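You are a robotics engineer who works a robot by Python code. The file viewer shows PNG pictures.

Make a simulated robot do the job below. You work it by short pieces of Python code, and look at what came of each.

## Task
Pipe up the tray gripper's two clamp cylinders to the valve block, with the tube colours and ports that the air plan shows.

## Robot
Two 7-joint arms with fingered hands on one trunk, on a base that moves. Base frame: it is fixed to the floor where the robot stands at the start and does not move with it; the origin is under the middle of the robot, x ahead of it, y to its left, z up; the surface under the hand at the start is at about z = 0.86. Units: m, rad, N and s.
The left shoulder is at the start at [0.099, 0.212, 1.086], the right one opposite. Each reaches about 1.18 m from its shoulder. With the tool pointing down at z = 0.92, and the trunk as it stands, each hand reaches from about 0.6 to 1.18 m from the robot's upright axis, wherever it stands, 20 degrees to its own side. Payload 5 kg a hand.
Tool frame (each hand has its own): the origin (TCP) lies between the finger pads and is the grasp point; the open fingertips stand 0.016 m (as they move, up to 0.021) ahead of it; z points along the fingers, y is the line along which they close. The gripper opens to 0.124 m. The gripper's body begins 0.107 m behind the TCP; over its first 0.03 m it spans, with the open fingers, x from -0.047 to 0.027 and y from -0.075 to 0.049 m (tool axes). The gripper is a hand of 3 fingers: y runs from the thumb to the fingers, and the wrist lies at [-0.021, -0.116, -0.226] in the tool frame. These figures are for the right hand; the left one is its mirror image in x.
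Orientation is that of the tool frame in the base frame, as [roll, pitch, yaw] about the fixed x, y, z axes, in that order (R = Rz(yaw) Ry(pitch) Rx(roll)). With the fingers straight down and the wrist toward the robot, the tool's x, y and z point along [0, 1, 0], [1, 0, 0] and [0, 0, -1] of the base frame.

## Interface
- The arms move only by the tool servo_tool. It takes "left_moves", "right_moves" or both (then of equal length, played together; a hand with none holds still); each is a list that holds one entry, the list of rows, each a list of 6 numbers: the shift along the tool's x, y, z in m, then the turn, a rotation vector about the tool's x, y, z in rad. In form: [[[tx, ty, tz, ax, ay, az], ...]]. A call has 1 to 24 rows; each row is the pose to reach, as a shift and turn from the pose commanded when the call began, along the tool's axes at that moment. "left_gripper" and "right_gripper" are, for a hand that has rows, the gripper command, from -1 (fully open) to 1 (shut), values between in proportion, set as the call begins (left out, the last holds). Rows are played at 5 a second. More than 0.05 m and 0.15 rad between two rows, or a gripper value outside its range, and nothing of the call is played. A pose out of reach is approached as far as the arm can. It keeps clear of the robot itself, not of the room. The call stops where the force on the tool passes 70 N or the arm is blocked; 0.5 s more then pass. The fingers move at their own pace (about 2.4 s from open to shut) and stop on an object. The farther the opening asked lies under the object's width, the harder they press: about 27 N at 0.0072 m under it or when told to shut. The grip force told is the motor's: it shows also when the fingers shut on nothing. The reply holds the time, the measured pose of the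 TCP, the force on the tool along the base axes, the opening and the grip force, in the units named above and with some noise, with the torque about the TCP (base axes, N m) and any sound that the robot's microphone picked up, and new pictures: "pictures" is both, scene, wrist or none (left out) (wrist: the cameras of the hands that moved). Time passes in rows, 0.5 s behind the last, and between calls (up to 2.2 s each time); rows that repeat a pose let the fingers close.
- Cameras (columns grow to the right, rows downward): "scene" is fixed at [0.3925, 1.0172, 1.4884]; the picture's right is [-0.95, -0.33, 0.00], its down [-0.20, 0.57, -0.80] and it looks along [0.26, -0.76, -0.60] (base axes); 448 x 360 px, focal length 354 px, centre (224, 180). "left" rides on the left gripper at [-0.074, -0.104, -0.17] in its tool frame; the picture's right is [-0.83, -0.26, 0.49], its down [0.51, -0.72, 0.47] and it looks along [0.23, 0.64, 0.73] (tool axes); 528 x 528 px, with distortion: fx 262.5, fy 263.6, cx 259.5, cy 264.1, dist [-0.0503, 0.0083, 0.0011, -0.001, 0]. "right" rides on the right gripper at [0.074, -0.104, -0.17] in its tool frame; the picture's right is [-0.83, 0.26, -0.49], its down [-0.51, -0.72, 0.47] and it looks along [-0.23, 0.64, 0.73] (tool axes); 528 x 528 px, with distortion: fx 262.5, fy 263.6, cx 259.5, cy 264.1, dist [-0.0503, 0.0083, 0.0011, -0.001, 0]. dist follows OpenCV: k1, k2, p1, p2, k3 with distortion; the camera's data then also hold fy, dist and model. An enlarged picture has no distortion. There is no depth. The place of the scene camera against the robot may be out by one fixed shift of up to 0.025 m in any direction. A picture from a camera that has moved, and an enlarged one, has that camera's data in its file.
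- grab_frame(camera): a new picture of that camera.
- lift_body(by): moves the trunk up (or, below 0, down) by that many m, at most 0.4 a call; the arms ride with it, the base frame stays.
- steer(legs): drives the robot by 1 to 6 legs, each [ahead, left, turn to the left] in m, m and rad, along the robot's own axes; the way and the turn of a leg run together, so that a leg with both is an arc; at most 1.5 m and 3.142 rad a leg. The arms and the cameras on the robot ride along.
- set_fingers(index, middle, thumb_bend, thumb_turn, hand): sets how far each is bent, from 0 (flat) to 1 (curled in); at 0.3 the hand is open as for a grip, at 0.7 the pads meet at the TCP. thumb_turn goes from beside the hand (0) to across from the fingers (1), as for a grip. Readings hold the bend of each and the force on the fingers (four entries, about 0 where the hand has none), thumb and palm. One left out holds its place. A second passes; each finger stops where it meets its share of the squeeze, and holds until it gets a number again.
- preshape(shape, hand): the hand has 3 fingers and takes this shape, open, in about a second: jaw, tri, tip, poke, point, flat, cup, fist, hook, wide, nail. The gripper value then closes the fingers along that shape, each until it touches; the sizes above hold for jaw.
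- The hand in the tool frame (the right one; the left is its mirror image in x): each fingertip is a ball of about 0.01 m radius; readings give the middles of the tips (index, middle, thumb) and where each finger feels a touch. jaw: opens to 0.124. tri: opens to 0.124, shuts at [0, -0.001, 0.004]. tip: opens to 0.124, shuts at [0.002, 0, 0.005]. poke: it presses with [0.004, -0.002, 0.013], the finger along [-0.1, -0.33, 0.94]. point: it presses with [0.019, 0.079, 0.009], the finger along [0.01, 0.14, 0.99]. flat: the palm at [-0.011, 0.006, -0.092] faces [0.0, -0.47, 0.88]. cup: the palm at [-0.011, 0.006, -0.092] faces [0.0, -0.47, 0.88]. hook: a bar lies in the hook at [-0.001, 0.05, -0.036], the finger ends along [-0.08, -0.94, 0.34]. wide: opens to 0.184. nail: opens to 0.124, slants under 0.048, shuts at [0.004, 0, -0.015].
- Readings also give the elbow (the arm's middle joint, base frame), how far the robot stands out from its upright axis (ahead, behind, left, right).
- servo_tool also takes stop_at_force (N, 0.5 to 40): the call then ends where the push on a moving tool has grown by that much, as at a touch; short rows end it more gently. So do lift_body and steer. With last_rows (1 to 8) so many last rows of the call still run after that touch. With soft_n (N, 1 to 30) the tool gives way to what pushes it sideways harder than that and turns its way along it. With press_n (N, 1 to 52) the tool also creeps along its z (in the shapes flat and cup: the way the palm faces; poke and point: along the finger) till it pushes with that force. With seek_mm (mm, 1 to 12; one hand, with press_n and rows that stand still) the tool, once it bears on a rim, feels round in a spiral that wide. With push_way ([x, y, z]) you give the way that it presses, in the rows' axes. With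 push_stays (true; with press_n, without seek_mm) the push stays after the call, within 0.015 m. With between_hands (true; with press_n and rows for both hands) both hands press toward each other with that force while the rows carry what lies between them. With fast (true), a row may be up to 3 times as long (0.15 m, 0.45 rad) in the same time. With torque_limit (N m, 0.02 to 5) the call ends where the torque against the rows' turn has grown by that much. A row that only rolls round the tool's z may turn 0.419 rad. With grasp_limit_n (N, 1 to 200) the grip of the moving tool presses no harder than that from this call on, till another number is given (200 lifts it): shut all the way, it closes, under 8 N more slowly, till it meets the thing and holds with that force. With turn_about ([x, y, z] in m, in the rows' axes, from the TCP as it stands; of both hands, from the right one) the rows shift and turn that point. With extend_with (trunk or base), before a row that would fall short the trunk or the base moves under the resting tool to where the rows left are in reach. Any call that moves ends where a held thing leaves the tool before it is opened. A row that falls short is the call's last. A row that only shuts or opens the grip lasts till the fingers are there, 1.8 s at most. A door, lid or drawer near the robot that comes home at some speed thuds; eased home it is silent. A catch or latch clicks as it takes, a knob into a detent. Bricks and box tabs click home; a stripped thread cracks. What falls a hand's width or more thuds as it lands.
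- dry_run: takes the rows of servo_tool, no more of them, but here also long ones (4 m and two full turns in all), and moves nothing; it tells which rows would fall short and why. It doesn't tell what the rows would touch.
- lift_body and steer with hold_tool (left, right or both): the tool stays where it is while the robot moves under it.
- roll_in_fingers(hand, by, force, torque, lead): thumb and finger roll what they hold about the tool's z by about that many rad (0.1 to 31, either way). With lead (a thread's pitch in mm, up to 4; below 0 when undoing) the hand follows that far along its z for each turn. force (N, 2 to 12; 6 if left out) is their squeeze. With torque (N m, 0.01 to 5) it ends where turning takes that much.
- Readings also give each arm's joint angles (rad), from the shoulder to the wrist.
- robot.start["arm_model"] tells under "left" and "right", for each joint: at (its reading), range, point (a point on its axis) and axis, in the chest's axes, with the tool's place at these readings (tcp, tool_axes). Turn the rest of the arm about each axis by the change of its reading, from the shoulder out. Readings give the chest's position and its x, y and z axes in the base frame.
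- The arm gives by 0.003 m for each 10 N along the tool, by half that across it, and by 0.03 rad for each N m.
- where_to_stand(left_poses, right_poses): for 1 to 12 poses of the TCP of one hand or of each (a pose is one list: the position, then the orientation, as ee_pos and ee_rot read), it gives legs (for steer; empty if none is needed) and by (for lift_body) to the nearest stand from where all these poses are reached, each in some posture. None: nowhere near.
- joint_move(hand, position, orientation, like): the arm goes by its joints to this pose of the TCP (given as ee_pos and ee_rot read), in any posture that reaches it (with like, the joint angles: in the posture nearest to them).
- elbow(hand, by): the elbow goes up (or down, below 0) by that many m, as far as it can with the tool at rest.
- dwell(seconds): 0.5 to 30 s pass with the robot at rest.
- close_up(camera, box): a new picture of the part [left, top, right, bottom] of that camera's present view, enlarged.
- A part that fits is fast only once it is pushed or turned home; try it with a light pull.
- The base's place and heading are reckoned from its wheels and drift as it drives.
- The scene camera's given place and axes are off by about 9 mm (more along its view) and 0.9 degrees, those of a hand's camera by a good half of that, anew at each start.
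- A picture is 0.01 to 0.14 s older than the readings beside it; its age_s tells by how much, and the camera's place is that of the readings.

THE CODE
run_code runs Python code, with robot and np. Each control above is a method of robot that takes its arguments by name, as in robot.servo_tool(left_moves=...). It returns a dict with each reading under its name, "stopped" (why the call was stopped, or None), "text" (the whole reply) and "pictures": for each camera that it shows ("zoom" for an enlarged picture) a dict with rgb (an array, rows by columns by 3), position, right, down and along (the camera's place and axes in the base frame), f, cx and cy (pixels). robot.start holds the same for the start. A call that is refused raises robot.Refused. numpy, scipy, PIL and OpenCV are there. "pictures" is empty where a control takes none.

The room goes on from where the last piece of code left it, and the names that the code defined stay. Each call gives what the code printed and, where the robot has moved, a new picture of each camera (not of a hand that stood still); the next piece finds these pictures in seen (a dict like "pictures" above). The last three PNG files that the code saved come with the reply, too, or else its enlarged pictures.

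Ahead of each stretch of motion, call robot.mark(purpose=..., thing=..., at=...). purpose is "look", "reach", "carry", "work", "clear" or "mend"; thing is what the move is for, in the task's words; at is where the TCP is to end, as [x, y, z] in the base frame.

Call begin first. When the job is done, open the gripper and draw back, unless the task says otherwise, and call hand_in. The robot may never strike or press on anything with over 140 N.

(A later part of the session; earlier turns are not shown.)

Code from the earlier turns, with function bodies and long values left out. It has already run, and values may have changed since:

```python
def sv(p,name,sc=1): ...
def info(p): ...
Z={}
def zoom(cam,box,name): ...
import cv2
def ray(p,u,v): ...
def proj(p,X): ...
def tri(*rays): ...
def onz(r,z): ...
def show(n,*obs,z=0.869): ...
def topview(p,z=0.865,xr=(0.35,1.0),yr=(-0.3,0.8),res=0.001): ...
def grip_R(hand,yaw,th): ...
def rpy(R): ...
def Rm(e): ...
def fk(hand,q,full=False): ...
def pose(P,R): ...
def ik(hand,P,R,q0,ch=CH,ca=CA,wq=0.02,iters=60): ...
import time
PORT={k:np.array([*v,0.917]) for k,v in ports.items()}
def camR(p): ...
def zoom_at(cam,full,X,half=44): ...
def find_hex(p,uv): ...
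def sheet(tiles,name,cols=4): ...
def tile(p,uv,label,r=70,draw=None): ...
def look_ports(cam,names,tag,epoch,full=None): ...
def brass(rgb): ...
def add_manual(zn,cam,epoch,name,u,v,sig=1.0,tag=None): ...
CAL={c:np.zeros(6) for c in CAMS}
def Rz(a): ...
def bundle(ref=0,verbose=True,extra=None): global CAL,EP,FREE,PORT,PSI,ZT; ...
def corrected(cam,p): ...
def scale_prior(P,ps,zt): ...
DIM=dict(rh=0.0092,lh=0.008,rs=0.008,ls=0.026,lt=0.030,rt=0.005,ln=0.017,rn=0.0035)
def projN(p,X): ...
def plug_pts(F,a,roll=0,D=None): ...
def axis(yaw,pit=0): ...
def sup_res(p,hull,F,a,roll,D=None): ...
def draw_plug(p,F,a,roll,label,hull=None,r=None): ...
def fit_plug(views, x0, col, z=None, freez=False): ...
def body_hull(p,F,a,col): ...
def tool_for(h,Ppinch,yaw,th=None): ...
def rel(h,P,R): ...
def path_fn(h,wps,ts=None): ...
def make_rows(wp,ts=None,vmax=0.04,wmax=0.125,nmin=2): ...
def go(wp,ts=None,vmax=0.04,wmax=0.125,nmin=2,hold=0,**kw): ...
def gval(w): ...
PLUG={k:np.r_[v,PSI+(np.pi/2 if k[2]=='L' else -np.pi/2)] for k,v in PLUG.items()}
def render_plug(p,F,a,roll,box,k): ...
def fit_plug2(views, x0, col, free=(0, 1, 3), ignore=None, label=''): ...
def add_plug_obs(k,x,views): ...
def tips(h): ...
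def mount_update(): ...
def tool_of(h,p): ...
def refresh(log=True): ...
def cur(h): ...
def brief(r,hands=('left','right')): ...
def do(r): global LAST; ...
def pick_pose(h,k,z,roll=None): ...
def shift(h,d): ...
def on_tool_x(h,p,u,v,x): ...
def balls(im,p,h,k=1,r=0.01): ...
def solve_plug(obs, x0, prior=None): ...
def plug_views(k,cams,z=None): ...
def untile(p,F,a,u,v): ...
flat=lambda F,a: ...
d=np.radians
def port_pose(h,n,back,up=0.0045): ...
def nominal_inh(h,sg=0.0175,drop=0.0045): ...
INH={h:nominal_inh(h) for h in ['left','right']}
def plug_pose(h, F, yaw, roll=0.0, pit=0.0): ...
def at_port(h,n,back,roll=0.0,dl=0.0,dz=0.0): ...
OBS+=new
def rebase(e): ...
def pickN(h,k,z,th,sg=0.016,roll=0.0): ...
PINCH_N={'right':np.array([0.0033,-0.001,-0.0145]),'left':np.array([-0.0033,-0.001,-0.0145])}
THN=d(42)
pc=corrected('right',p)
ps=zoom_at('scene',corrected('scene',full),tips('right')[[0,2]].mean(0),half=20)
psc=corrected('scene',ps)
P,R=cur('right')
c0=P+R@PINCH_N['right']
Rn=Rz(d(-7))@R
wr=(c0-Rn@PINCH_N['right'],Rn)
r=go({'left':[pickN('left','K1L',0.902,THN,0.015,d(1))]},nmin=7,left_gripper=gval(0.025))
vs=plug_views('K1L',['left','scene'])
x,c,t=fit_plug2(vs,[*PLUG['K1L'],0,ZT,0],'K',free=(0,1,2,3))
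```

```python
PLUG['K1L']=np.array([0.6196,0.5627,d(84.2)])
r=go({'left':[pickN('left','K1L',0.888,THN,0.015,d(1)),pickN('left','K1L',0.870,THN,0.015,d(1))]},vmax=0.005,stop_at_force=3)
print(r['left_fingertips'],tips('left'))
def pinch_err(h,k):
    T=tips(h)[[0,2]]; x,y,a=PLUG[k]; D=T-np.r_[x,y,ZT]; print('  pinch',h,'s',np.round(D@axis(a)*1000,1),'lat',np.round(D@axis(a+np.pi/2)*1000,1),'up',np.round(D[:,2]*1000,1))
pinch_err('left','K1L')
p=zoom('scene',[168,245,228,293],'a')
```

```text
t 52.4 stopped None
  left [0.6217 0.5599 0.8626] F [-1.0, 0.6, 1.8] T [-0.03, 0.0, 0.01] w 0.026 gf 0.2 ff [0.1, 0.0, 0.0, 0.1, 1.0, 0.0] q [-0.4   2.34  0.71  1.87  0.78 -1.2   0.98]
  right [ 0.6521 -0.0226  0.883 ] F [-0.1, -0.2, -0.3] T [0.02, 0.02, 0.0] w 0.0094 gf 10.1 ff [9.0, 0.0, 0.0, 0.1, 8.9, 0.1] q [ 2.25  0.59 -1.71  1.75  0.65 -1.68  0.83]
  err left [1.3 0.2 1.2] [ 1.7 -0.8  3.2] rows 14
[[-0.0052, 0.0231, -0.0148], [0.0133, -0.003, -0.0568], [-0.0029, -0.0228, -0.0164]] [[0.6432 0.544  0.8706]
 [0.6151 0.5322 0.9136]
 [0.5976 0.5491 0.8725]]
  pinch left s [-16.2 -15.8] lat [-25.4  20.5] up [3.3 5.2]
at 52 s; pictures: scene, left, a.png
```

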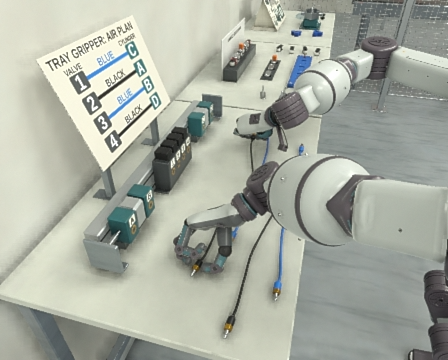

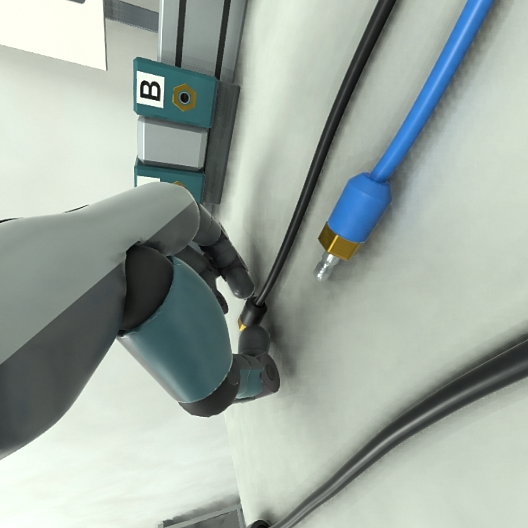

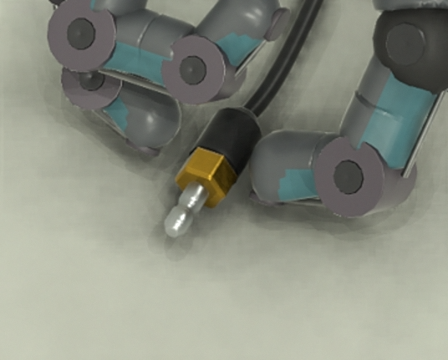

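```python
r=go({'left':[shift('left',[-0.001,0,-0.0005])]},hold=2,left_gripper=1.0,grasp_limit_n=12)
print(r['left_fingertips']); pinch_err('left','K1L')
robot.mark(purpose='carry',thing='black tube (for 4 to D)',at=[float(v) for v in at_port('left','4',0.033)[0]])
r=go({'left':[shift('left',[0.001,-0.005,0.024])]},vmax=0.007)
print(r['left_fingertips'],tips('left'))
full=robot.grab_frame(camera='scene')['pictures']['scene']
ps=zoom_at('scene',corrected('scene',full),tips('left')[[0,2]].mean(0),half=22); sv(ps,'a.png',2)
pl=zoom('left',[215,265,303,353],'b')
```

```text
t 53.7 stopped None
  left [0.6198 0.5596 0.8636] F [1.2, 0.1, 3.3] T [-0.01, -0.06, 0.0] w 0.0126 gf 11.8 ff [11.3, 0.0, 0.0, 0.0, 8.1, 0.0] q [-0.4   2.34  0.71  1.88  0.78 -1.2   0.99]
  right [ 0.6521 -0.0226  0.883 ] F [0.4, 0.1, 0.2] T [-0.02, 0.0, -0.02] w 0.0094 gf 9.4 ff [8.9, 0.1, 0.0, 0.0, 8.9, 0.1] q [ 2.25  0.59 -1.71  1.75  0.65 -1.68  0.83]
  err left [-1.  -0.3  1.4] [-1.3 -1.9  1.2] rows 4
[[-0.0062, 0.0146, -0.015], [0.0126, -0.0052, -0.0611], [-0.0033, -0.0168, -0.0168]]
  pinch left s [-17.7 -16.9] lat [-15.   16.4] up [3.6 6.2]
t 55.1 stopped None
  left [0.6218 0.5535 0.8855] F [-0.8, 0.1, 0.1] T [-0.01, 0.0, 0.03] w 0.0107 gf 5.8 ff [3.7, 0.0, 0.0, 0.0, 3.6, 0.0] q [-0.36  2.35  0.72  1.88  0.82 -1.21  0.96]
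  right [ 0.6523 -0.0227  0.8829] F [-0.1, 0.4, -0.8] T [-0.02, -0.02, -0.03] w 0.0095 gf 10.1 ff [8.7, 0.0, 0.0, 0.0, 8.6, 0.1] q [ 2.25  0.59 -1.71  1.75  0.65 -1.68  0.83]
  err left [ 1.  -1.1 -2.1] [ 1.2  3.7 -1.5] rows 5
[[-0.0054, 0.0137, -0.0137], [0.0133, -0.003, -0.0705], [-0.0032, -0.0181, -0.0163]] [[0.634  0.539  0.8923]
 [0.6141 0.5167 0.9467]
 [0.6023 0.542  0.8952]]
at 55 s; pictures: scene, left, a.png, b.png
```

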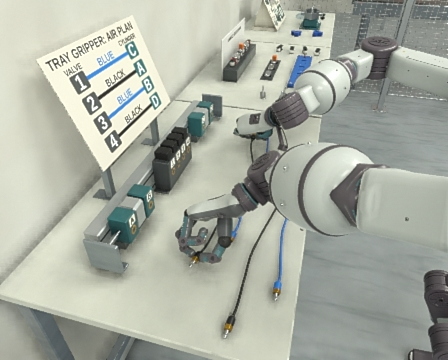

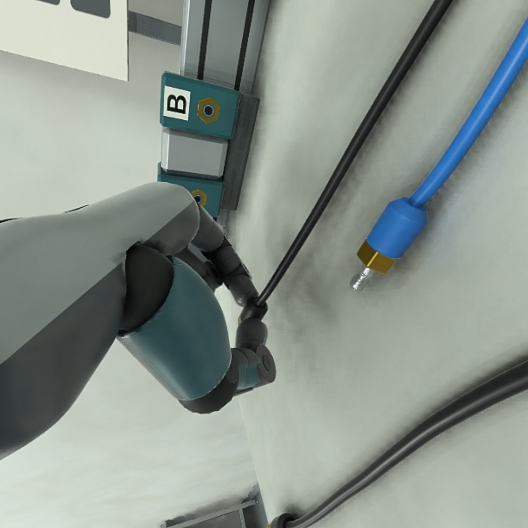

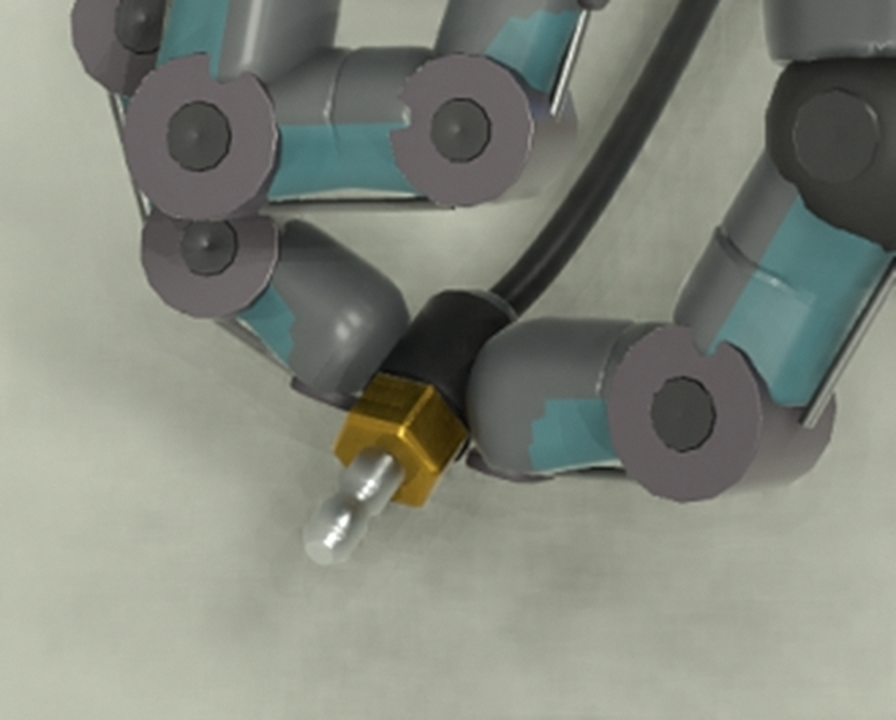

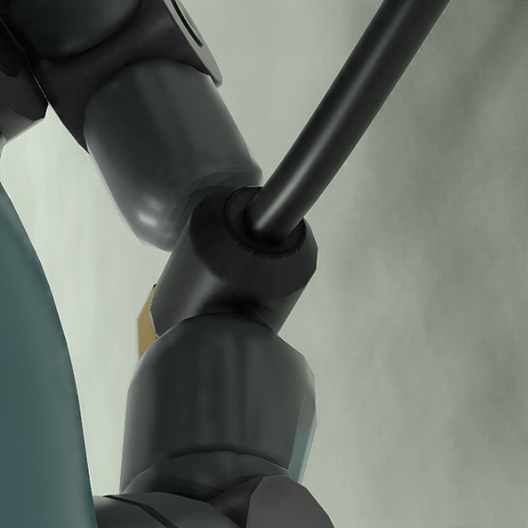

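```python
psc=corrected('scene',ps); plc=corrected('left',pl)
x,res=solve_plug([(psc,0.0175,323/2,546/2),(psc,0,383/2,462/2),(plc,-0.029,265,217)],np.array([0.62,0.557,0.889,d(84),0]))
F=x[:3]; a=axis(*x[3:]); P,R=cur('left'); print(x,np.degrees(x[3:]),res); print('in hand',R.T@(F-P),R.T@a)
INH['left']=(R.T@(F-P),R.T@a)
for T in tips('left')[[0,2]]: print('s',(T-F)@a,'dist',np.linalg.norm(np.cross(T-F,a)),'up',(T-F-a*((T-F)@a))[2])
sheet([draw_plug(psc,F,a,0.3,'s'),draw_plug(plc,F,a,0.3,'l')],'fit.png',2)
for xx in (0.026,0.029,0.032):
    X=on_tool_x('left',psc,198/2,135/2,xx); W=P+R@X; print('mid PIP',X,'fwd',(W-F)@a,'up',W[2]-F[2])
    X=on_tool_x('left',psc,460/2,129/2,xx-0.003); W=P+R@X; print('  mid DIP',X,'fwd',(W-F)@a,'up',W[2]-F[2])
# block top edge from the first picture
def on_face(p,u,v,back=0):
    o,dd=ray(p,u,v); n=axis(PSI); X=o+dd*(((PORT['4']+n*back)-o)@n)/(dd@n); return X-PORT['4']
pp=corrected('left',Z['l1'])
for n,u,v in [('port4',367,258),('top right corner',404,141),('top left',70,387),('bottom',420,300)]: print(n,on_face(pp,u,v))
pp=corrected('left',Z['l2'])
for n,u,v in [('portD',334,236),('top',387,117),('top2',296,178)]: print(n,on_face(pp,u,v))
```

```text
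[0.6218 0.5585 0.8916 1.5397 0.0991] [88.2157  5.6766] [ 0.11  0.24 -0.19 -0.36  0.1   0.11  0.09  0.08  0.13  0.15  0.2 ]
in hand [ 0.0078 -0.0003 -0.0011] [ 0.8038 -0.0652  0.5913]
s -0.018966102950174944 dist 0.013039959751264782 up 0.0025970501717300742
s -0.016661695341674145 dist 0.019730960070493807 up 0.005257729955579776
mid PIP [ 0.026   0.0314 -0.036 ] fwd -0.008043094523432612 up 0.03857093033349468
  mid DIP [ 0.023  -0.0024 -0.0482] fwd -0.015478975963716805 up 0.045084466317664496
mid PIP [ 0.029   0.0301 -0.0365] fwd -0.005863623429859957 up 0.04095498229267136
  mid DIP [ 0.026  -0.0035 -0.0487] fwd -0.013277418396984122 up 0.04743113224258255
mid PIP [ 0.032   0.0289 -0.037 ] fwd -0.0036841523362873057 up 0.04333903425184804
  mid DIP [ 0.029  -0.0046 -0.0491] fwd -0.01107586083025155 up 0.04977779816750061
port4 [-0.0001  0.0021  0.0047]
top right corner [ 0.0016 -0.0236  0.048 ]
top left [-0.0098  0.147   0.0475]
bottom [ 0.0013 -0.0188 -0.0388]
portD [ 0.0156 -0.2327  0.0052]
top [ 0.0168 -0.2503  0.0463]
top2 [ 0.0139 -0.2074  0.049 ]
at 55 s; pictures: fit.png
```

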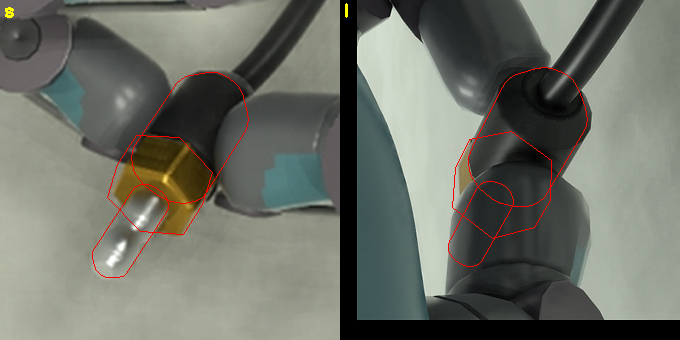

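```python
TH=THN
def nominal_nail(h):
    m=1 if h=='right' else -1
    return np.array([-0.0055*m,-0.001,-0.0008]),np.array([-np.cos(TH)*m,0,np.sin(TH)])
INH={h:nominal_nail(h) for h in ['left','right']}
def plug_now(h):
    P,R=cur(h); a=R@INH[h][1]; return P+R@INH[h][0],np.degrees([np.arctan2(a[1],a[0]),np.arcsin(a[2])])
print(plug_now('left'),plug_now('right'))
WL=[plug_pose('left',(0.635,0.53,0.925),d(72)),plug_pose('left',(0.665,0.485,0.94),d(52))]
WR=[plug_pose('right',(0.66,-0.005,0.92),d(-70)),plug_pose('right',(0.68,0.035,0.94),d(-47))]
r=go({'left':WL,'right':WR},ts=[0.5,1.0],vmax=0.016,wmax=0.08,grasp_limit_n=22)
print(r['left_fingertips'],r['right_fingertips'])
pl=zoom('left',[215,265,303,353],'b'); p=zoom('right',[215,265,303,353],'c')
```

```text
(array([0.621 , 0.5571, 0.8898]), array([84.3674,  0.0888])) (array([ 0.6514, -0.0263,  0.8872]), array([-85.206 ,   0.3783]))
t 58.0 stopped None
  left [0.6622 0.4834 0.9365] F [-0.2, 0.3, -0.1] T [0.05, -0.01, 0.01] w 0.0104 gf 9.5 ff [8.2, 0.0, 0.1, 0.1, 8.1, 0.1] q [-0.28  2.3   0.74  1.88  0.85 -0.76  0.52]
  right [0.6767 0.0406 0.9355] F [0.1, 0.2, -0.2] T [0.03, 0.01, -0.02] w 0.0086 gf 9.7 ff [9.4, 0.0, 0.1, 0.0, 9.3, 0.1] q [ 2.32  0.7  -1.67  1.83  0.75 -1.18  0.35]
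  err left [-1.4  1.8  0.7] [ 2.1 -5.2 -3.3] rows 12
  err right [-1.6  2.4 -0.2] [ 8.1 -5.6 -4.4] rows 12
[[-0.0054, 0.0137, -0.0137], [0.0128, -0.003, -0.0702], [-0.0022, -0.0179, -0.016]] [[0.0059, 0.0135, -0.0137], [-0.0136, -0.0025, -0.0709], [0.0029, -0.0183, -0.0163]]
at 58 s; pictures: scene, right, left, b.png, c.png
```

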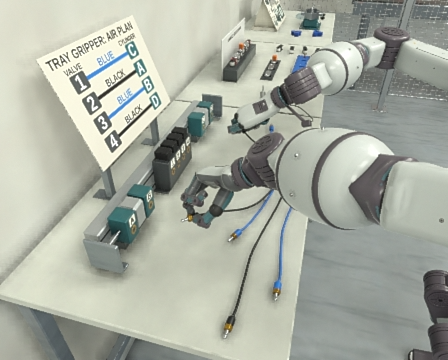

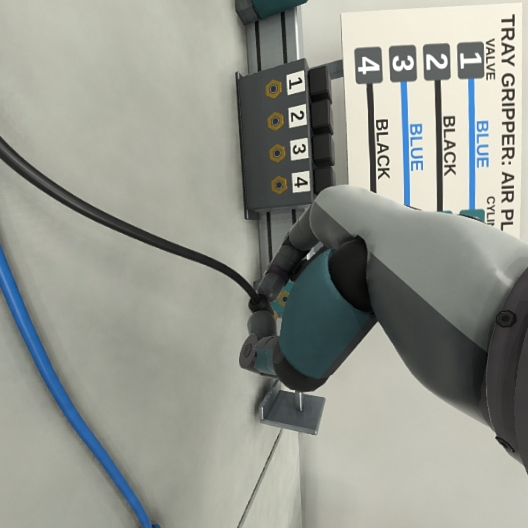

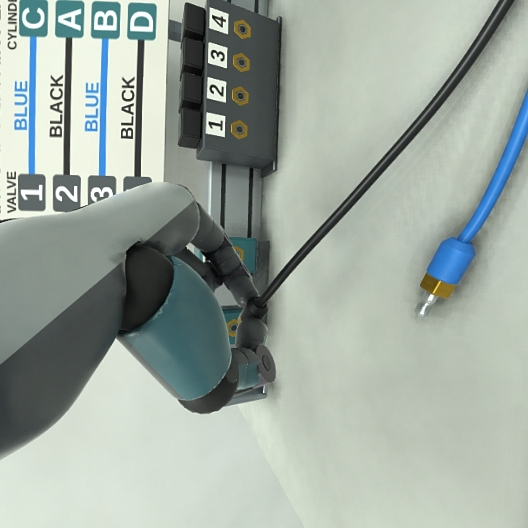

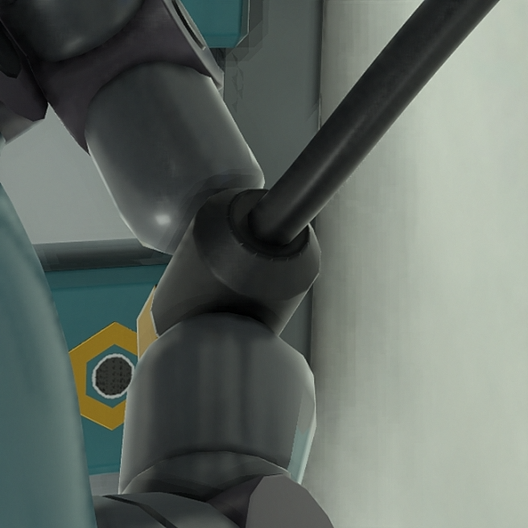

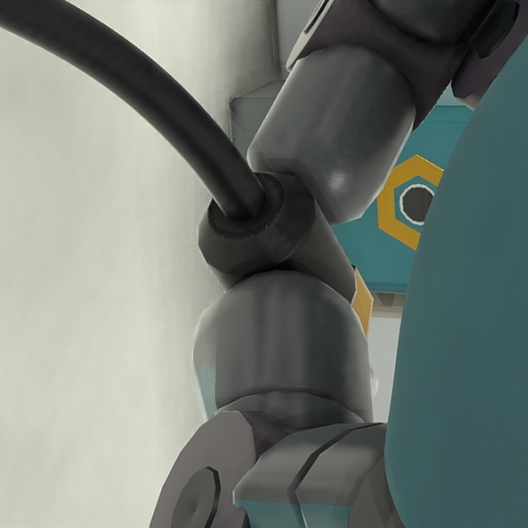

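```python
OBS+=look_ports('left','1234','v5',2)+look_ports('right','1234','v5',2)
r=do(robot.steer(legs=[[0.035,-0.13,0.0]])); print(r['robot x, y, heading'],r['left_fingertips'],r['right_fingertips'])
```

```text
t 59.9 stopped None
  left [0.6979 0.3516 0.9362] F [0.1, -0.1, -1.0] T [0.0, 0.0, -0.02] w 0.0104 gf 10.0 ff [8.2, 0.0, 0.1, 0.0, 8.0, 0.1] q [-0.28  2.3   0.74  1.88  0.85 -0.76  0.52]
  right [ 0.7119 -0.0903  0.9353] F [-0.5, 0.2, 0.4] T [0.01, -0.04, 0.02] w 0.0086 gf 9.6 ff [9.4, 0.0, 0.1, 0.0, 9.4, 0.1] q [ 2.32  0.7  -1.67  1.84  0.75 -1.17  0.35]
[-0.1695, 0.0306, 0.006] [[-0.0054, 0.0137, -0.0137], [0.0128, -0.003, -0.0702], [-0.0022, -0.0179, -0.016]] [[0.0059, 0.0135, -0.0137], [-0.0136, -0.0025, -0.0709], [0.0029, -0.0183, -0.0163]]
at 60 s; pictures: scene, right, left, ports_left.png, ports_right.png
```

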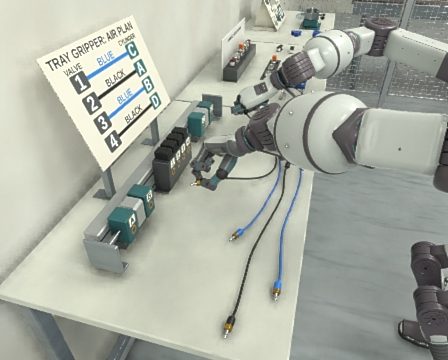

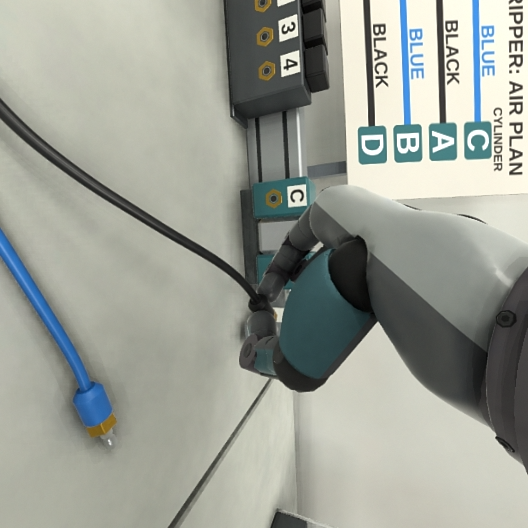

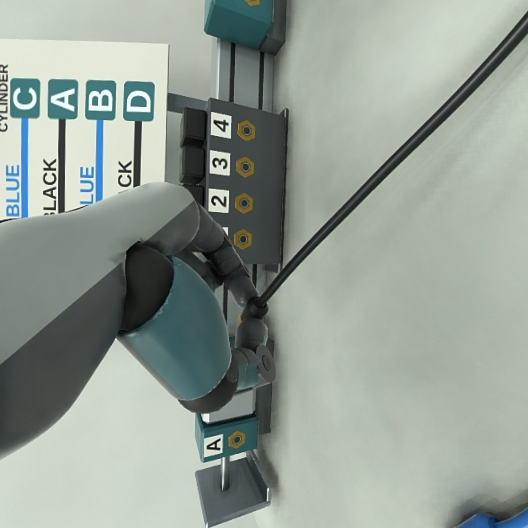

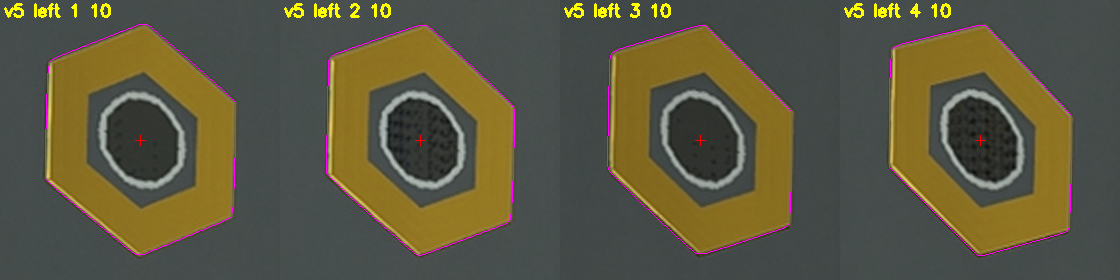

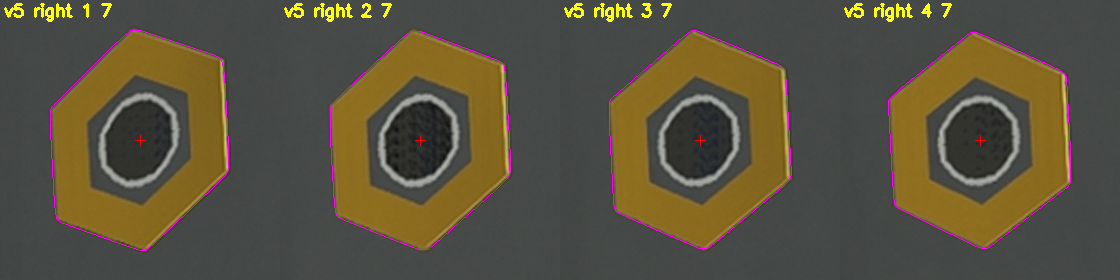

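```python
OBS+=look_ports('left','A234','v6',3)+look_ports('right','34C','v6',3)
t0=time.time(); bundle(ref=3); print(time.time()-t0)
WL=[plug_pose('left',(0.735,0.25,0.935),d(22),d(3)),at_port('left','4',0.034,d(5))]
WR=[plug_pose('right',(0.755,-0.08,0.932),d(-17)),at_port('right','D',0.034)]
rows=make_rows({'left':WL,'right':WR},ts=[0.58,1.0],vmax=0.022,wmax=0.08)
for h,n,ro in [('left','4',5),('right','D',0)]:
    rr=rows[h+'_moves'][0]; rr=rr+[rel(h,*at_port(h,n,b,d(ro))) for b in (0.0,-0.015)]
    print(len(rr),robot.dry_run(**{h+'_moves':[rr]})['text'])
```

```text
left [ 0.0003 -0.0026  0.0047 -0.0043 -0.0008  0.0052]
right [ 0.0012  0.0024 -0.0085  0.0061  0.0036 -0.0035]
scene [ 0.0023 -0.0066 -0.0014 -0.0004 -0.0058 -0.0054]
psi 3.7378322977551752 line [ 0.8003  0.234   0.9143  0.0652  0.2994  0.2095  0.0399 -0.0002  0.
  0.0004  0.0002  0.8674] sd [0.0008 0.0009 0.001  0.0032 0.0004 0.0002 0.0001 0.0002 0.0002 0.0002
 0.0001 0.0012]
ep {3: array([0., 0., 0.]), 0: array([-0.0048,  0.0007, -0.0042]), 1: array([ 0.0012, -0.003 ,  0.0005]), 2: array([ 0.0012, -0.0024, -0.0002])}
A [0.7805 0.5332 0.9143]
B [0.7864 0.4433 0.9143]
1 [0.7964 0.2938 0.9143]
2 [0.799  0.254  0.9143]
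3 [0.8016 0.2141 0.9143]
4 [0.8042 0.1743 0.9143]
C [0.8137 0.0252 0.9143]
D [ 0.8195 -0.0643  0.9143]
rms 0.19084960193932984 worst [('v2', 'right', '3', array([0. , 0.6])), ('v5', 'left', '4', array([-0.6, -0.1])), ('v5', 'left', '1', array([0.5, 0. ])), ('v1', 'left', 'B', array([0.5, 0. ]))]
view errors {('v0', 'left'): array([-0.1,  0.1, -0. ,  0.1,  0.8,  0.1]), ('v0', 'right'): array([ 0.1, -0.1,  0.1,  0. , -1. , -0.5]), ('v1', 'left'): array([ 0. , -0.1, -0.2,  0.3,  1.6,  0.2]), ('v1', 'right'): array([-0.1,  0. , -0.1,  0.4,  1.6,  0.5]), ('v2', 'left'): array([ 0.1,  0.1,  0.2,  1. , -1. , -0.2]), ('v2', 'right'): array([-0.1, -0. , -0.5, -0.2,  1.9, -0.2]), ('v3', 'left'): array([ 0. , -0. , -0.1, -0.1,  0.3, -0.2]), ('v3', 'right'): array([ 0. ,  0. , -0. , -0.1, -0. ,  0.1]), ('v4', 'left'): array([ 0.1, -0.3,  0.5, -0.5, -2.9, -1.4]), ('v4', 'right'): array([-0. ,  0.2,  0. ,  0.5,  0. ,  1.2]), ('v5', 'left'): array([-0. ,  0.1, -0.2, -0.5,  0.7,  0.4]), ('v5', 'right'): array([-0. , -0.1,  0.2,  0.1, -0.8,  0.1]), ('v6', 'left'): array([ 0. ,  0.1, -0.3,  0.5,  1.3,  0. ]), ('v6', 'right'): array([ 0. , -0.1,  0.3,  0.7, -1.3, -0.2])}
11.22817873954773
17 every row is in reach
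left fingertips at the last pose, as now bent (base frame): [[0.804, 0.16, 0.918], [0.778, 0.18, 0.97], [0.803, 0.192, 0.918]]
17 every row is in reach
right fingertips at the last pose, as now bent (base frame): [[0.817, -0.051, 0.917], [0.794, -0.07, 0.972], [0.82, -0.083, 0.92]]
at 60 s; pictures: scene, ports_left.png, ports_right.png
```

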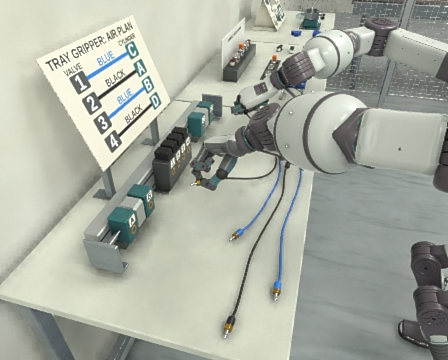

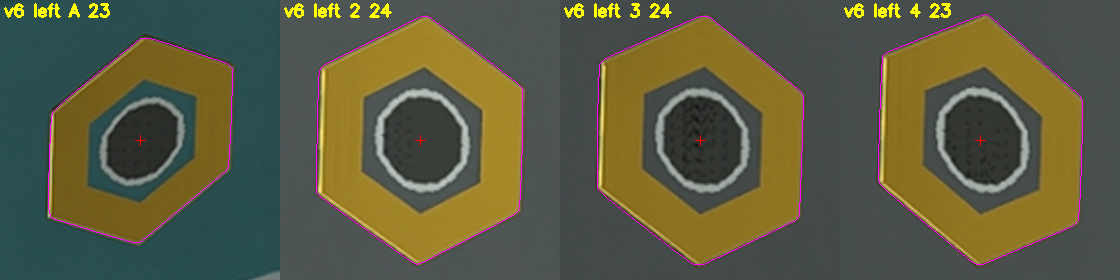

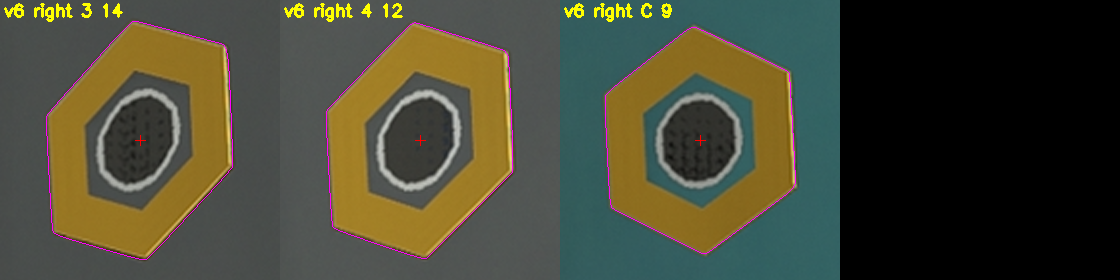

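```python
robot.mark(purpose='carry',thing='black tube (for 4 to D)',at=[float(v) for v in WL[-1][0]])
r=go({'left':WL,'right':WR},ts=[0.58,1.0],vmax=0.022,wmax=0.08)
print(r['left_fingertips'],r['right_fingertips'],plug_now('left'),plug_now('right'))
def cross_views(h,n,half=30):
    o='right' if h=='left' else 'left'; F,_=plug_now(h); X=F+axis(PSI)*0.012; out={}
    for cam,hf in [(o,44),('scene',30),(h,48)]:
        full=robot.grab_frame(camera=cam)['pictures'][cam]; p=zoom_at(cam,corrected(cam,full),X if cam!=h else F-axis(PSI)*0.005,half=hf)
        if p is not None: out[cam]=corrected(cam,p)
    return out
def overlay(p,h,n,label,F=None,a=None):
    P,R=cur(h); F=P+R@INH[h][0] if F is None else F; a=R@INH[h][1] if a is None else a
    im=np.zeros((528,528,3),np.uint8); rgb=np.asarray(p['rgb']).astype(np.uint8); im[:rgb.shape[0],:rgb.shape[1]]=rgb
    for nm,Q in plug_pts(F,a,0).items():
        if nm!='hex': cv2.polylines(im,[cv2.convexHull(np.round(projN(p,Q)).astype(np.int32))],True,(255,0,0),1)
    cv2.line(im,*[tuple(int(v) for v in np.round(projN(p,PORT[n]-axis(PSI)*b))) for b in (0,0.02)],(0,255,0),1)
    cv2.putText(im,label,(4,16),cv2.FONT_HERSHEY_SIMPLEX,0.55,(255,255,0),2); return im
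V={}
for h,n in [('left','4'),('right','D')]:
    V[h]=cross_views(h,n); sheet([overlay(p,h,n,h+' plug, '+c+' cam') for c,p in V[h].items()],'x_'+h+'.png',3)
```

```text
t 64.2 stopped None
  left [0.7644 0.17   0.9082] F [-0.3, 0.3, 0.2] T [-0.01, -0.02, -0.01] w 0.0087 gf 9.9 ff [9.0, 0.1, 0.0, 0.0, 9.0, 0.0] q [-0.36  2.56  0.61  1.58  0.36  0.18  0.74]
  right [ 0.7817 -0.0674  0.9109] F [0.8, -0.7, -0.5] T [0.0, 0.01, 0.02] w 0.0085 gf 10.4 ff [9.5, 0.1, 0.0, 0.0, 9.6, 0.0] q [ 2.22  0.73 -1.6   1.48  1.79 -0.64 -1.23]
  err left [-2.4 -0.5 -1.9] [2.4 2.1 0.6] rows 15
  err right [-0.3 -1.6  0.9] [ 1.   0.9 -2.5] rows 15
[[-0.0063, 0.0138, -0.0138], [0.013, -0.0029, -0.0722], [-0.0033, -0.0183, -0.0158]] [[0.0059, 0.0135, -0.0137], [-0.0136, -0.0025, -0.0709], [0.0026, -0.0168, -0.0164]] (array([0.7679, 0.1716, 0.9124]), array([ 3.7706, -0.1088])) (array([ 0.7853, -0.0682,  0.9152]), array([ 3.5954, -0.0464]))
at 64 s; pictures: scene, right, left, x_left.png, x_right.png
```

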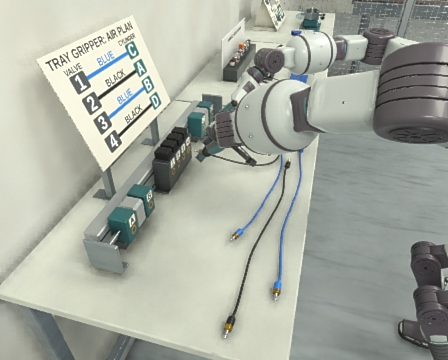

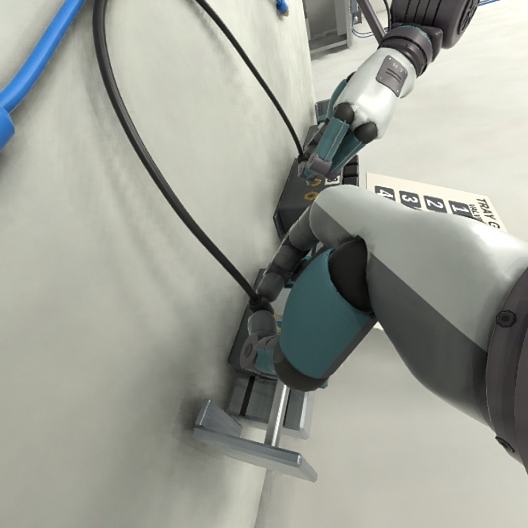

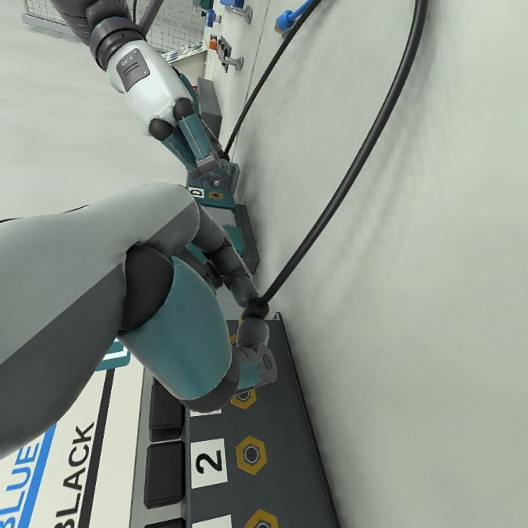

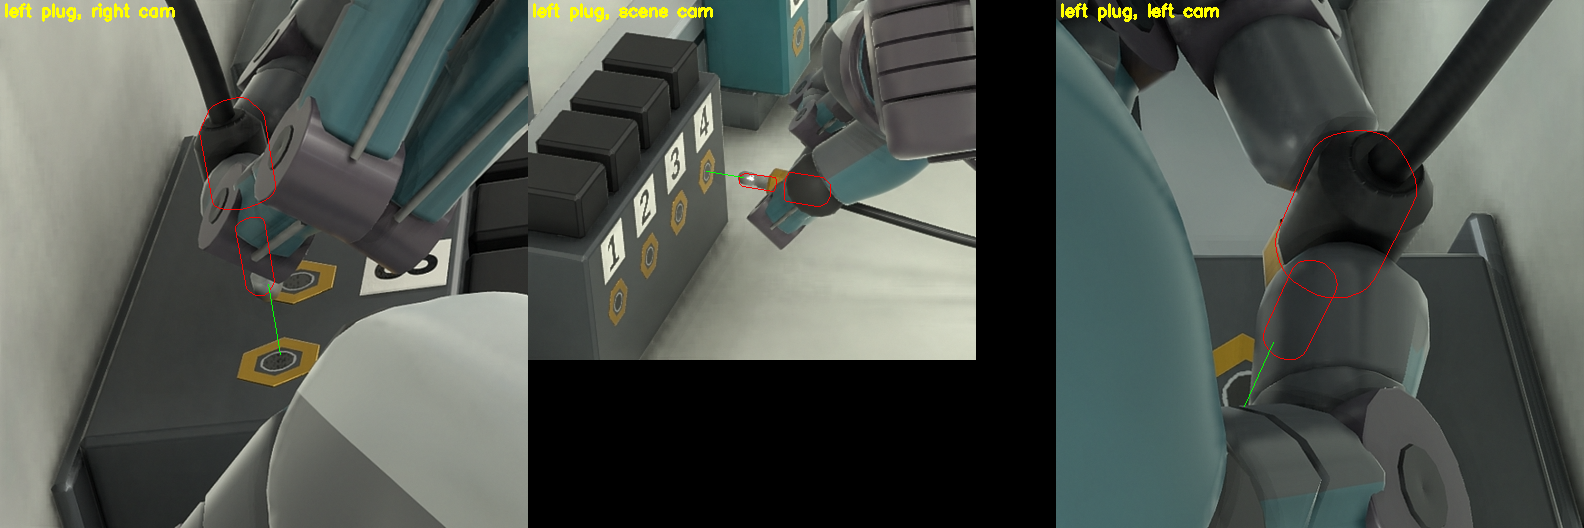

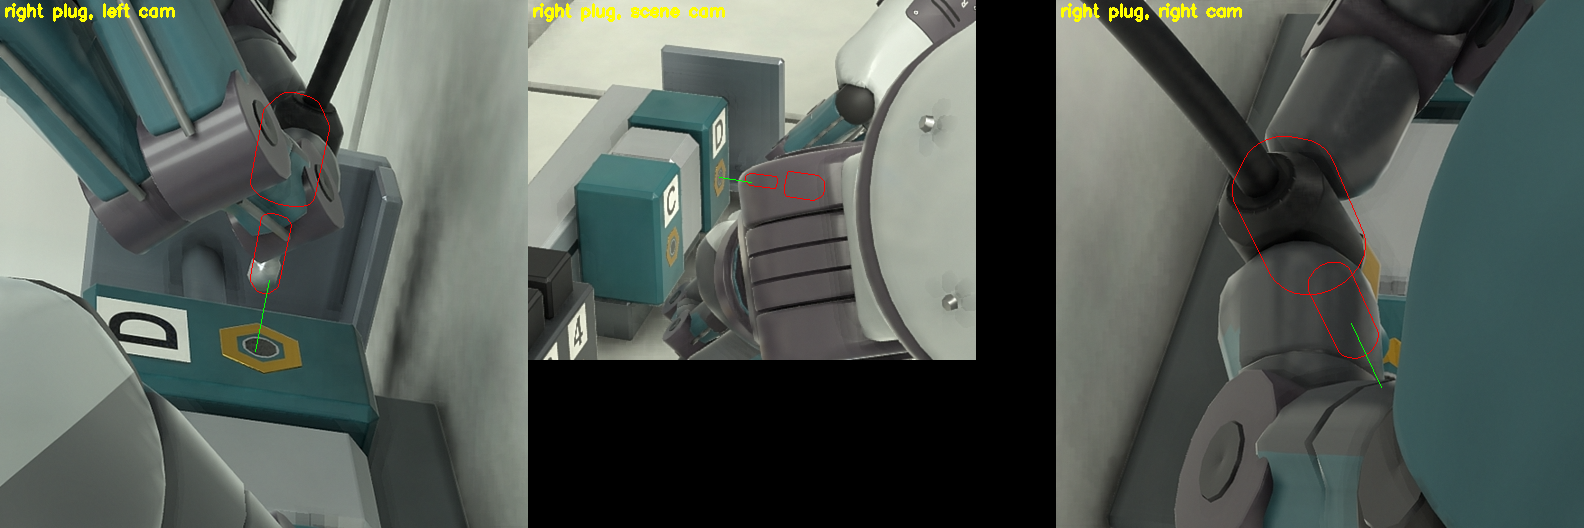

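```python
OBS+=look_ports('left','2D','v7',3)+look_ports('right','4','v7',3)
bundle(ref=3,verbose=False); print(PORT['4'],PORT['D'],np.degrees(PSI),CAL)
def mag(p,c,label,k=3,n=420):
    # magnified crop round pixel c with ticks in the picture's own pixels
    c=np.round(c); o=c-n/k/2
    im=cv2.warpAffine(np.asarray(p['rgb']).astype(np.uint8),np.array([[k,0,-k*o[0]],[0,k,-k*o[1]]],float),(n,n),flags=cv2.INTER_CUBIC)
    im=(255*(im/255.)**0.75).astype(np.uint8)
    for t in range(0,600,10):
        for ax in (0,1):
            q=int(round((t-o[ax])*k))
            if 0<=q<n:
                L_=10 if t%20==0 else 5
                cv2.line(im,(q,0) if ax==0 else (0,q),(q,L_) if ax==0 else (L_,q),(0,255,255),1)
                if t%20==0: cv2.putText(im,str(t),(q-12,22) if ax==0 else (12,q+4),cv2.FONT_HERSHEY_SIMPLEX,0.38,(0,255,255),1)
    cv2.putText(im,label+' o=(%d,%d) k=%g'%(o[0],o[1],k),(40,n-8),cv2.FONT_HERSHEY_SIMPLEX,0.5,(255,255,0),1); return im,o
def show_meas(h,n,cams=None):
    V[h]=cross_views(h,n); P,R=cur(h); F=P+R@INH[h][0]; a=R@INH[h][1]; tiles=[]
    for c,p in V[h].items():
        if cams and c not in cams: continue
        if c!=h: tiles.append(mag(p,projN(p,(F+a*0.016+PORT[n])/2),c+' tip')[0])
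        if c!='scene': tiles.append(mag(p,projN(p,F-a*0.025),c+' rear')[0])
    sheet(tiles,'m_'+h+'.png',len(tiles))
show_meas('left','4'); show_meas('right','D',['left','right'])
```

```text
[0.8047 0.1744 0.914 ] [ 0.8199 -0.0644  0.9141] 3.7213082562177964 {'left': array([ 0.0001, -0.0022,  0.0049, -0.0045, -0.0007,  0.0051]), 'right': array([ 0.0011,  0.002 , -0.0083,  0.0065,  0.0035, -0.0039]), 'scene': array([ 0.0016, -0.0066, -0.0022, -0.0006, -0.0055, -0.0057])}
at 64 s; pictures: ports_right.png, m_left.png, m_right.png
```

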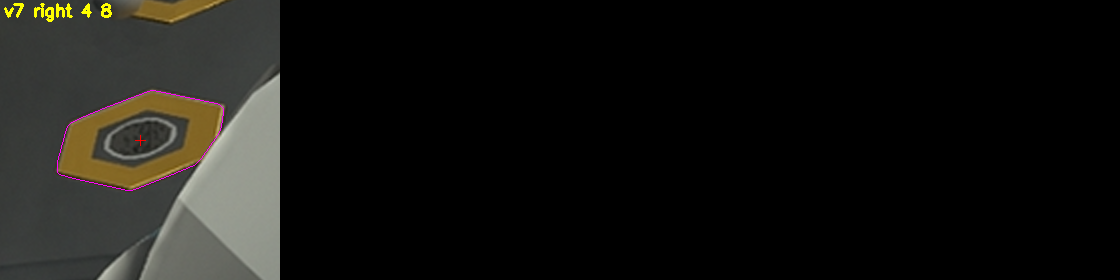

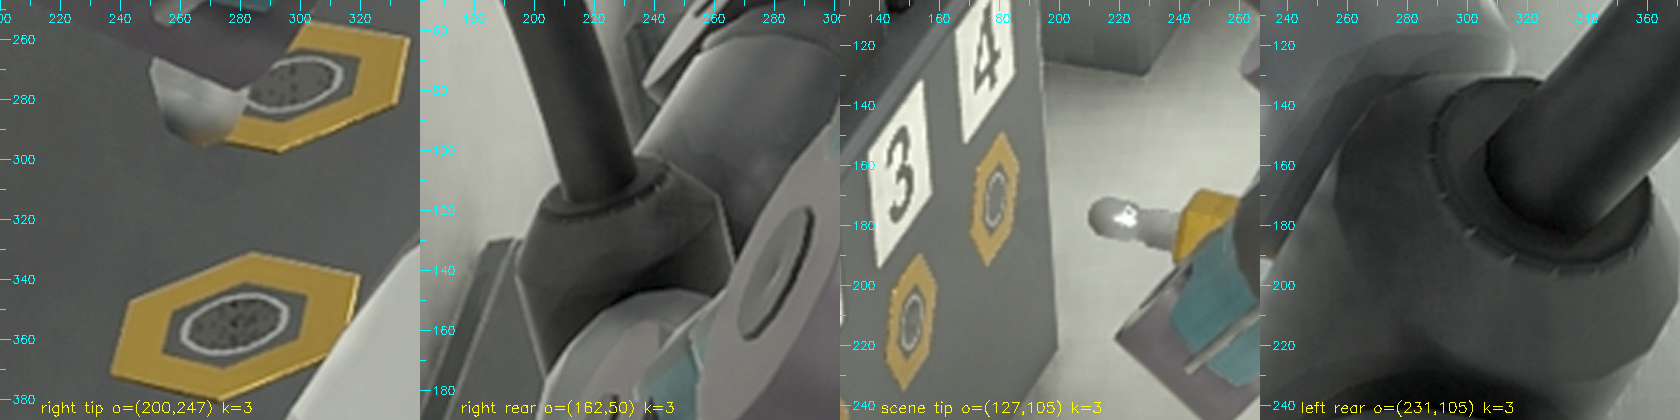

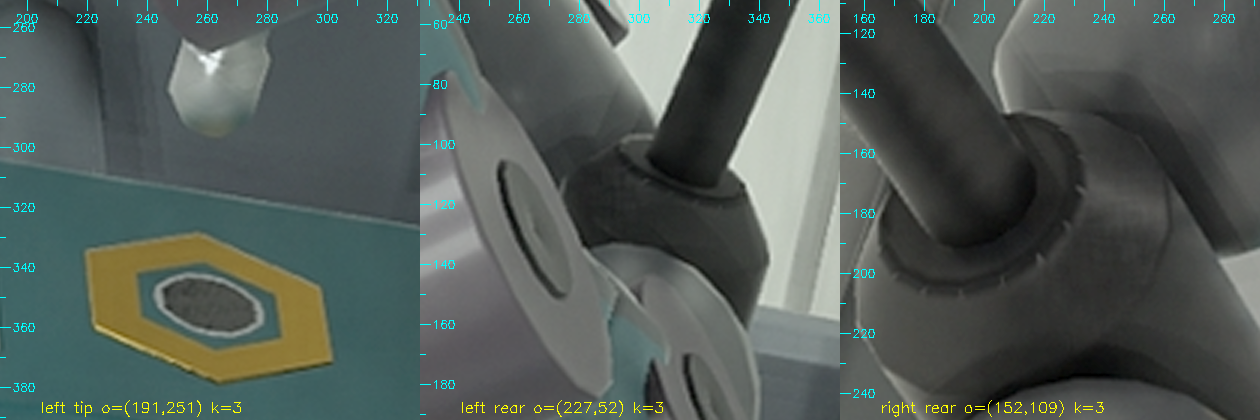

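```python
def solve_held(h,n,pts,ports_px,edges=(),lat_prior=None):
    # pts: (cam,s,u,v); ports_px: cam->(u,v); edges: (cam,u,v) on the sleeve outline
    ps={}
    for c,p in V[h].items():
        q=dict(p)
        if c in ports_px:
            dd=np.array(ports_px[c])-projN(p,PORT[n]); print(' shift',c,np.round(dd,1)); q['cx']=p['cx']+dd[0]; q['cy']=p['cy']+dd[1]
        ps[c]=q
    def pri(F,a):
        out=[]
        for c,u,v in edges:
            o,dd=ray(ps[c],u+0.5,v+0.5); nn=np.cross(dd,a); nn/=np.linalg.norm(nn); out.append((abs((F-o)@nn)-DIM['rs'])*1000)
        if lat_prior: out+=lat_prior(F,a)
        return out
    F0,ang=plug_now(h)
    x,res=solve_plug([(ps[c],s_,u,v) for c,s_,u,v in pts],np.r_[F0,np.radians(ang)],pri)
    F=x[:3]; a=axis(*x[3:]); P,R=cur(h); T=F+a*DIM['ln']-PORT[n]
    print(h,'tip rel port: along %.1f lat %.1f up %.1f mm; yaw err %.1f pitch %.1f'%(T@axis(PSI)*1000,T@axis(PSI+np.pi/2)*1000,T[2]*1000,np.degrees(x[3]-PSI),np.degrees(x[4])),res)
    print(' in hand',R.T@(F-P),R.T@a,'tips s',[(round((t-F)@a*1000,1)) for t in tips(h)[[0,2]]])
    sheet([overlay(p,h,n,h+' plug, '+c,F,a) for c,p in ps.items()],'x_'+h+'.png',3)
    return R.T@(F-P),R.T@a
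iL=solve_held('left','4',[('right',0.018,267.3,291),('right',-0.029,223.7,114),('scene',0.018,211.7,177),('left',-0.029,325.3,163)],{'right':(277.7,355),'scene':(178.7,171)})
iR=solve_held('right','D',[('left',0.018,262.3,292.3),('left',-0.029,314.3,108),('right',-0.029,199.7,176.7)],{'left':(261,352.3)},edges=[('right',262.7,175.7),('right',292,230.7),('right',307,258)])
```

```text
shift right [-2.2  3.3]
 shift scene [ 0.8 -0.1]
left tip rel port: along -17.9 lat 0.7 up -0.0 mm; yaw err 1.1 pitch 3.9 [-0.08  0.05 -0.69 -0.41 -0.27 -0.1  -0.63  0.05  0.05  0.04  0.02  0.04
  0.14]
 in hand [ 0.0065 -0.0017 -0.0004] [ 0.7886 -0.0119  0.6147] tips s [np.float64(-18.5), np.float64(-17.0)]
 shift left [ 4.2 -3.3]
right tip rel port: along -15.3 lat -2.1 up 2.2 mm; yaw err 0.9 pitch 4.1 [ 0.01 -0.01 -0.26  0.07 -0.12 -0.15  0.08 -0.04 -0.01  0.04  0.15  0.2
 -0.01 -0.06]
 in hand [-0.0065 -0.0019  0.0004] [-0.7898  0.0183  0.6131] tips s [np.float64(-18.2), np.float64(-17.8)]
at 64 s; pictures: x_left.png, x_right.png
```

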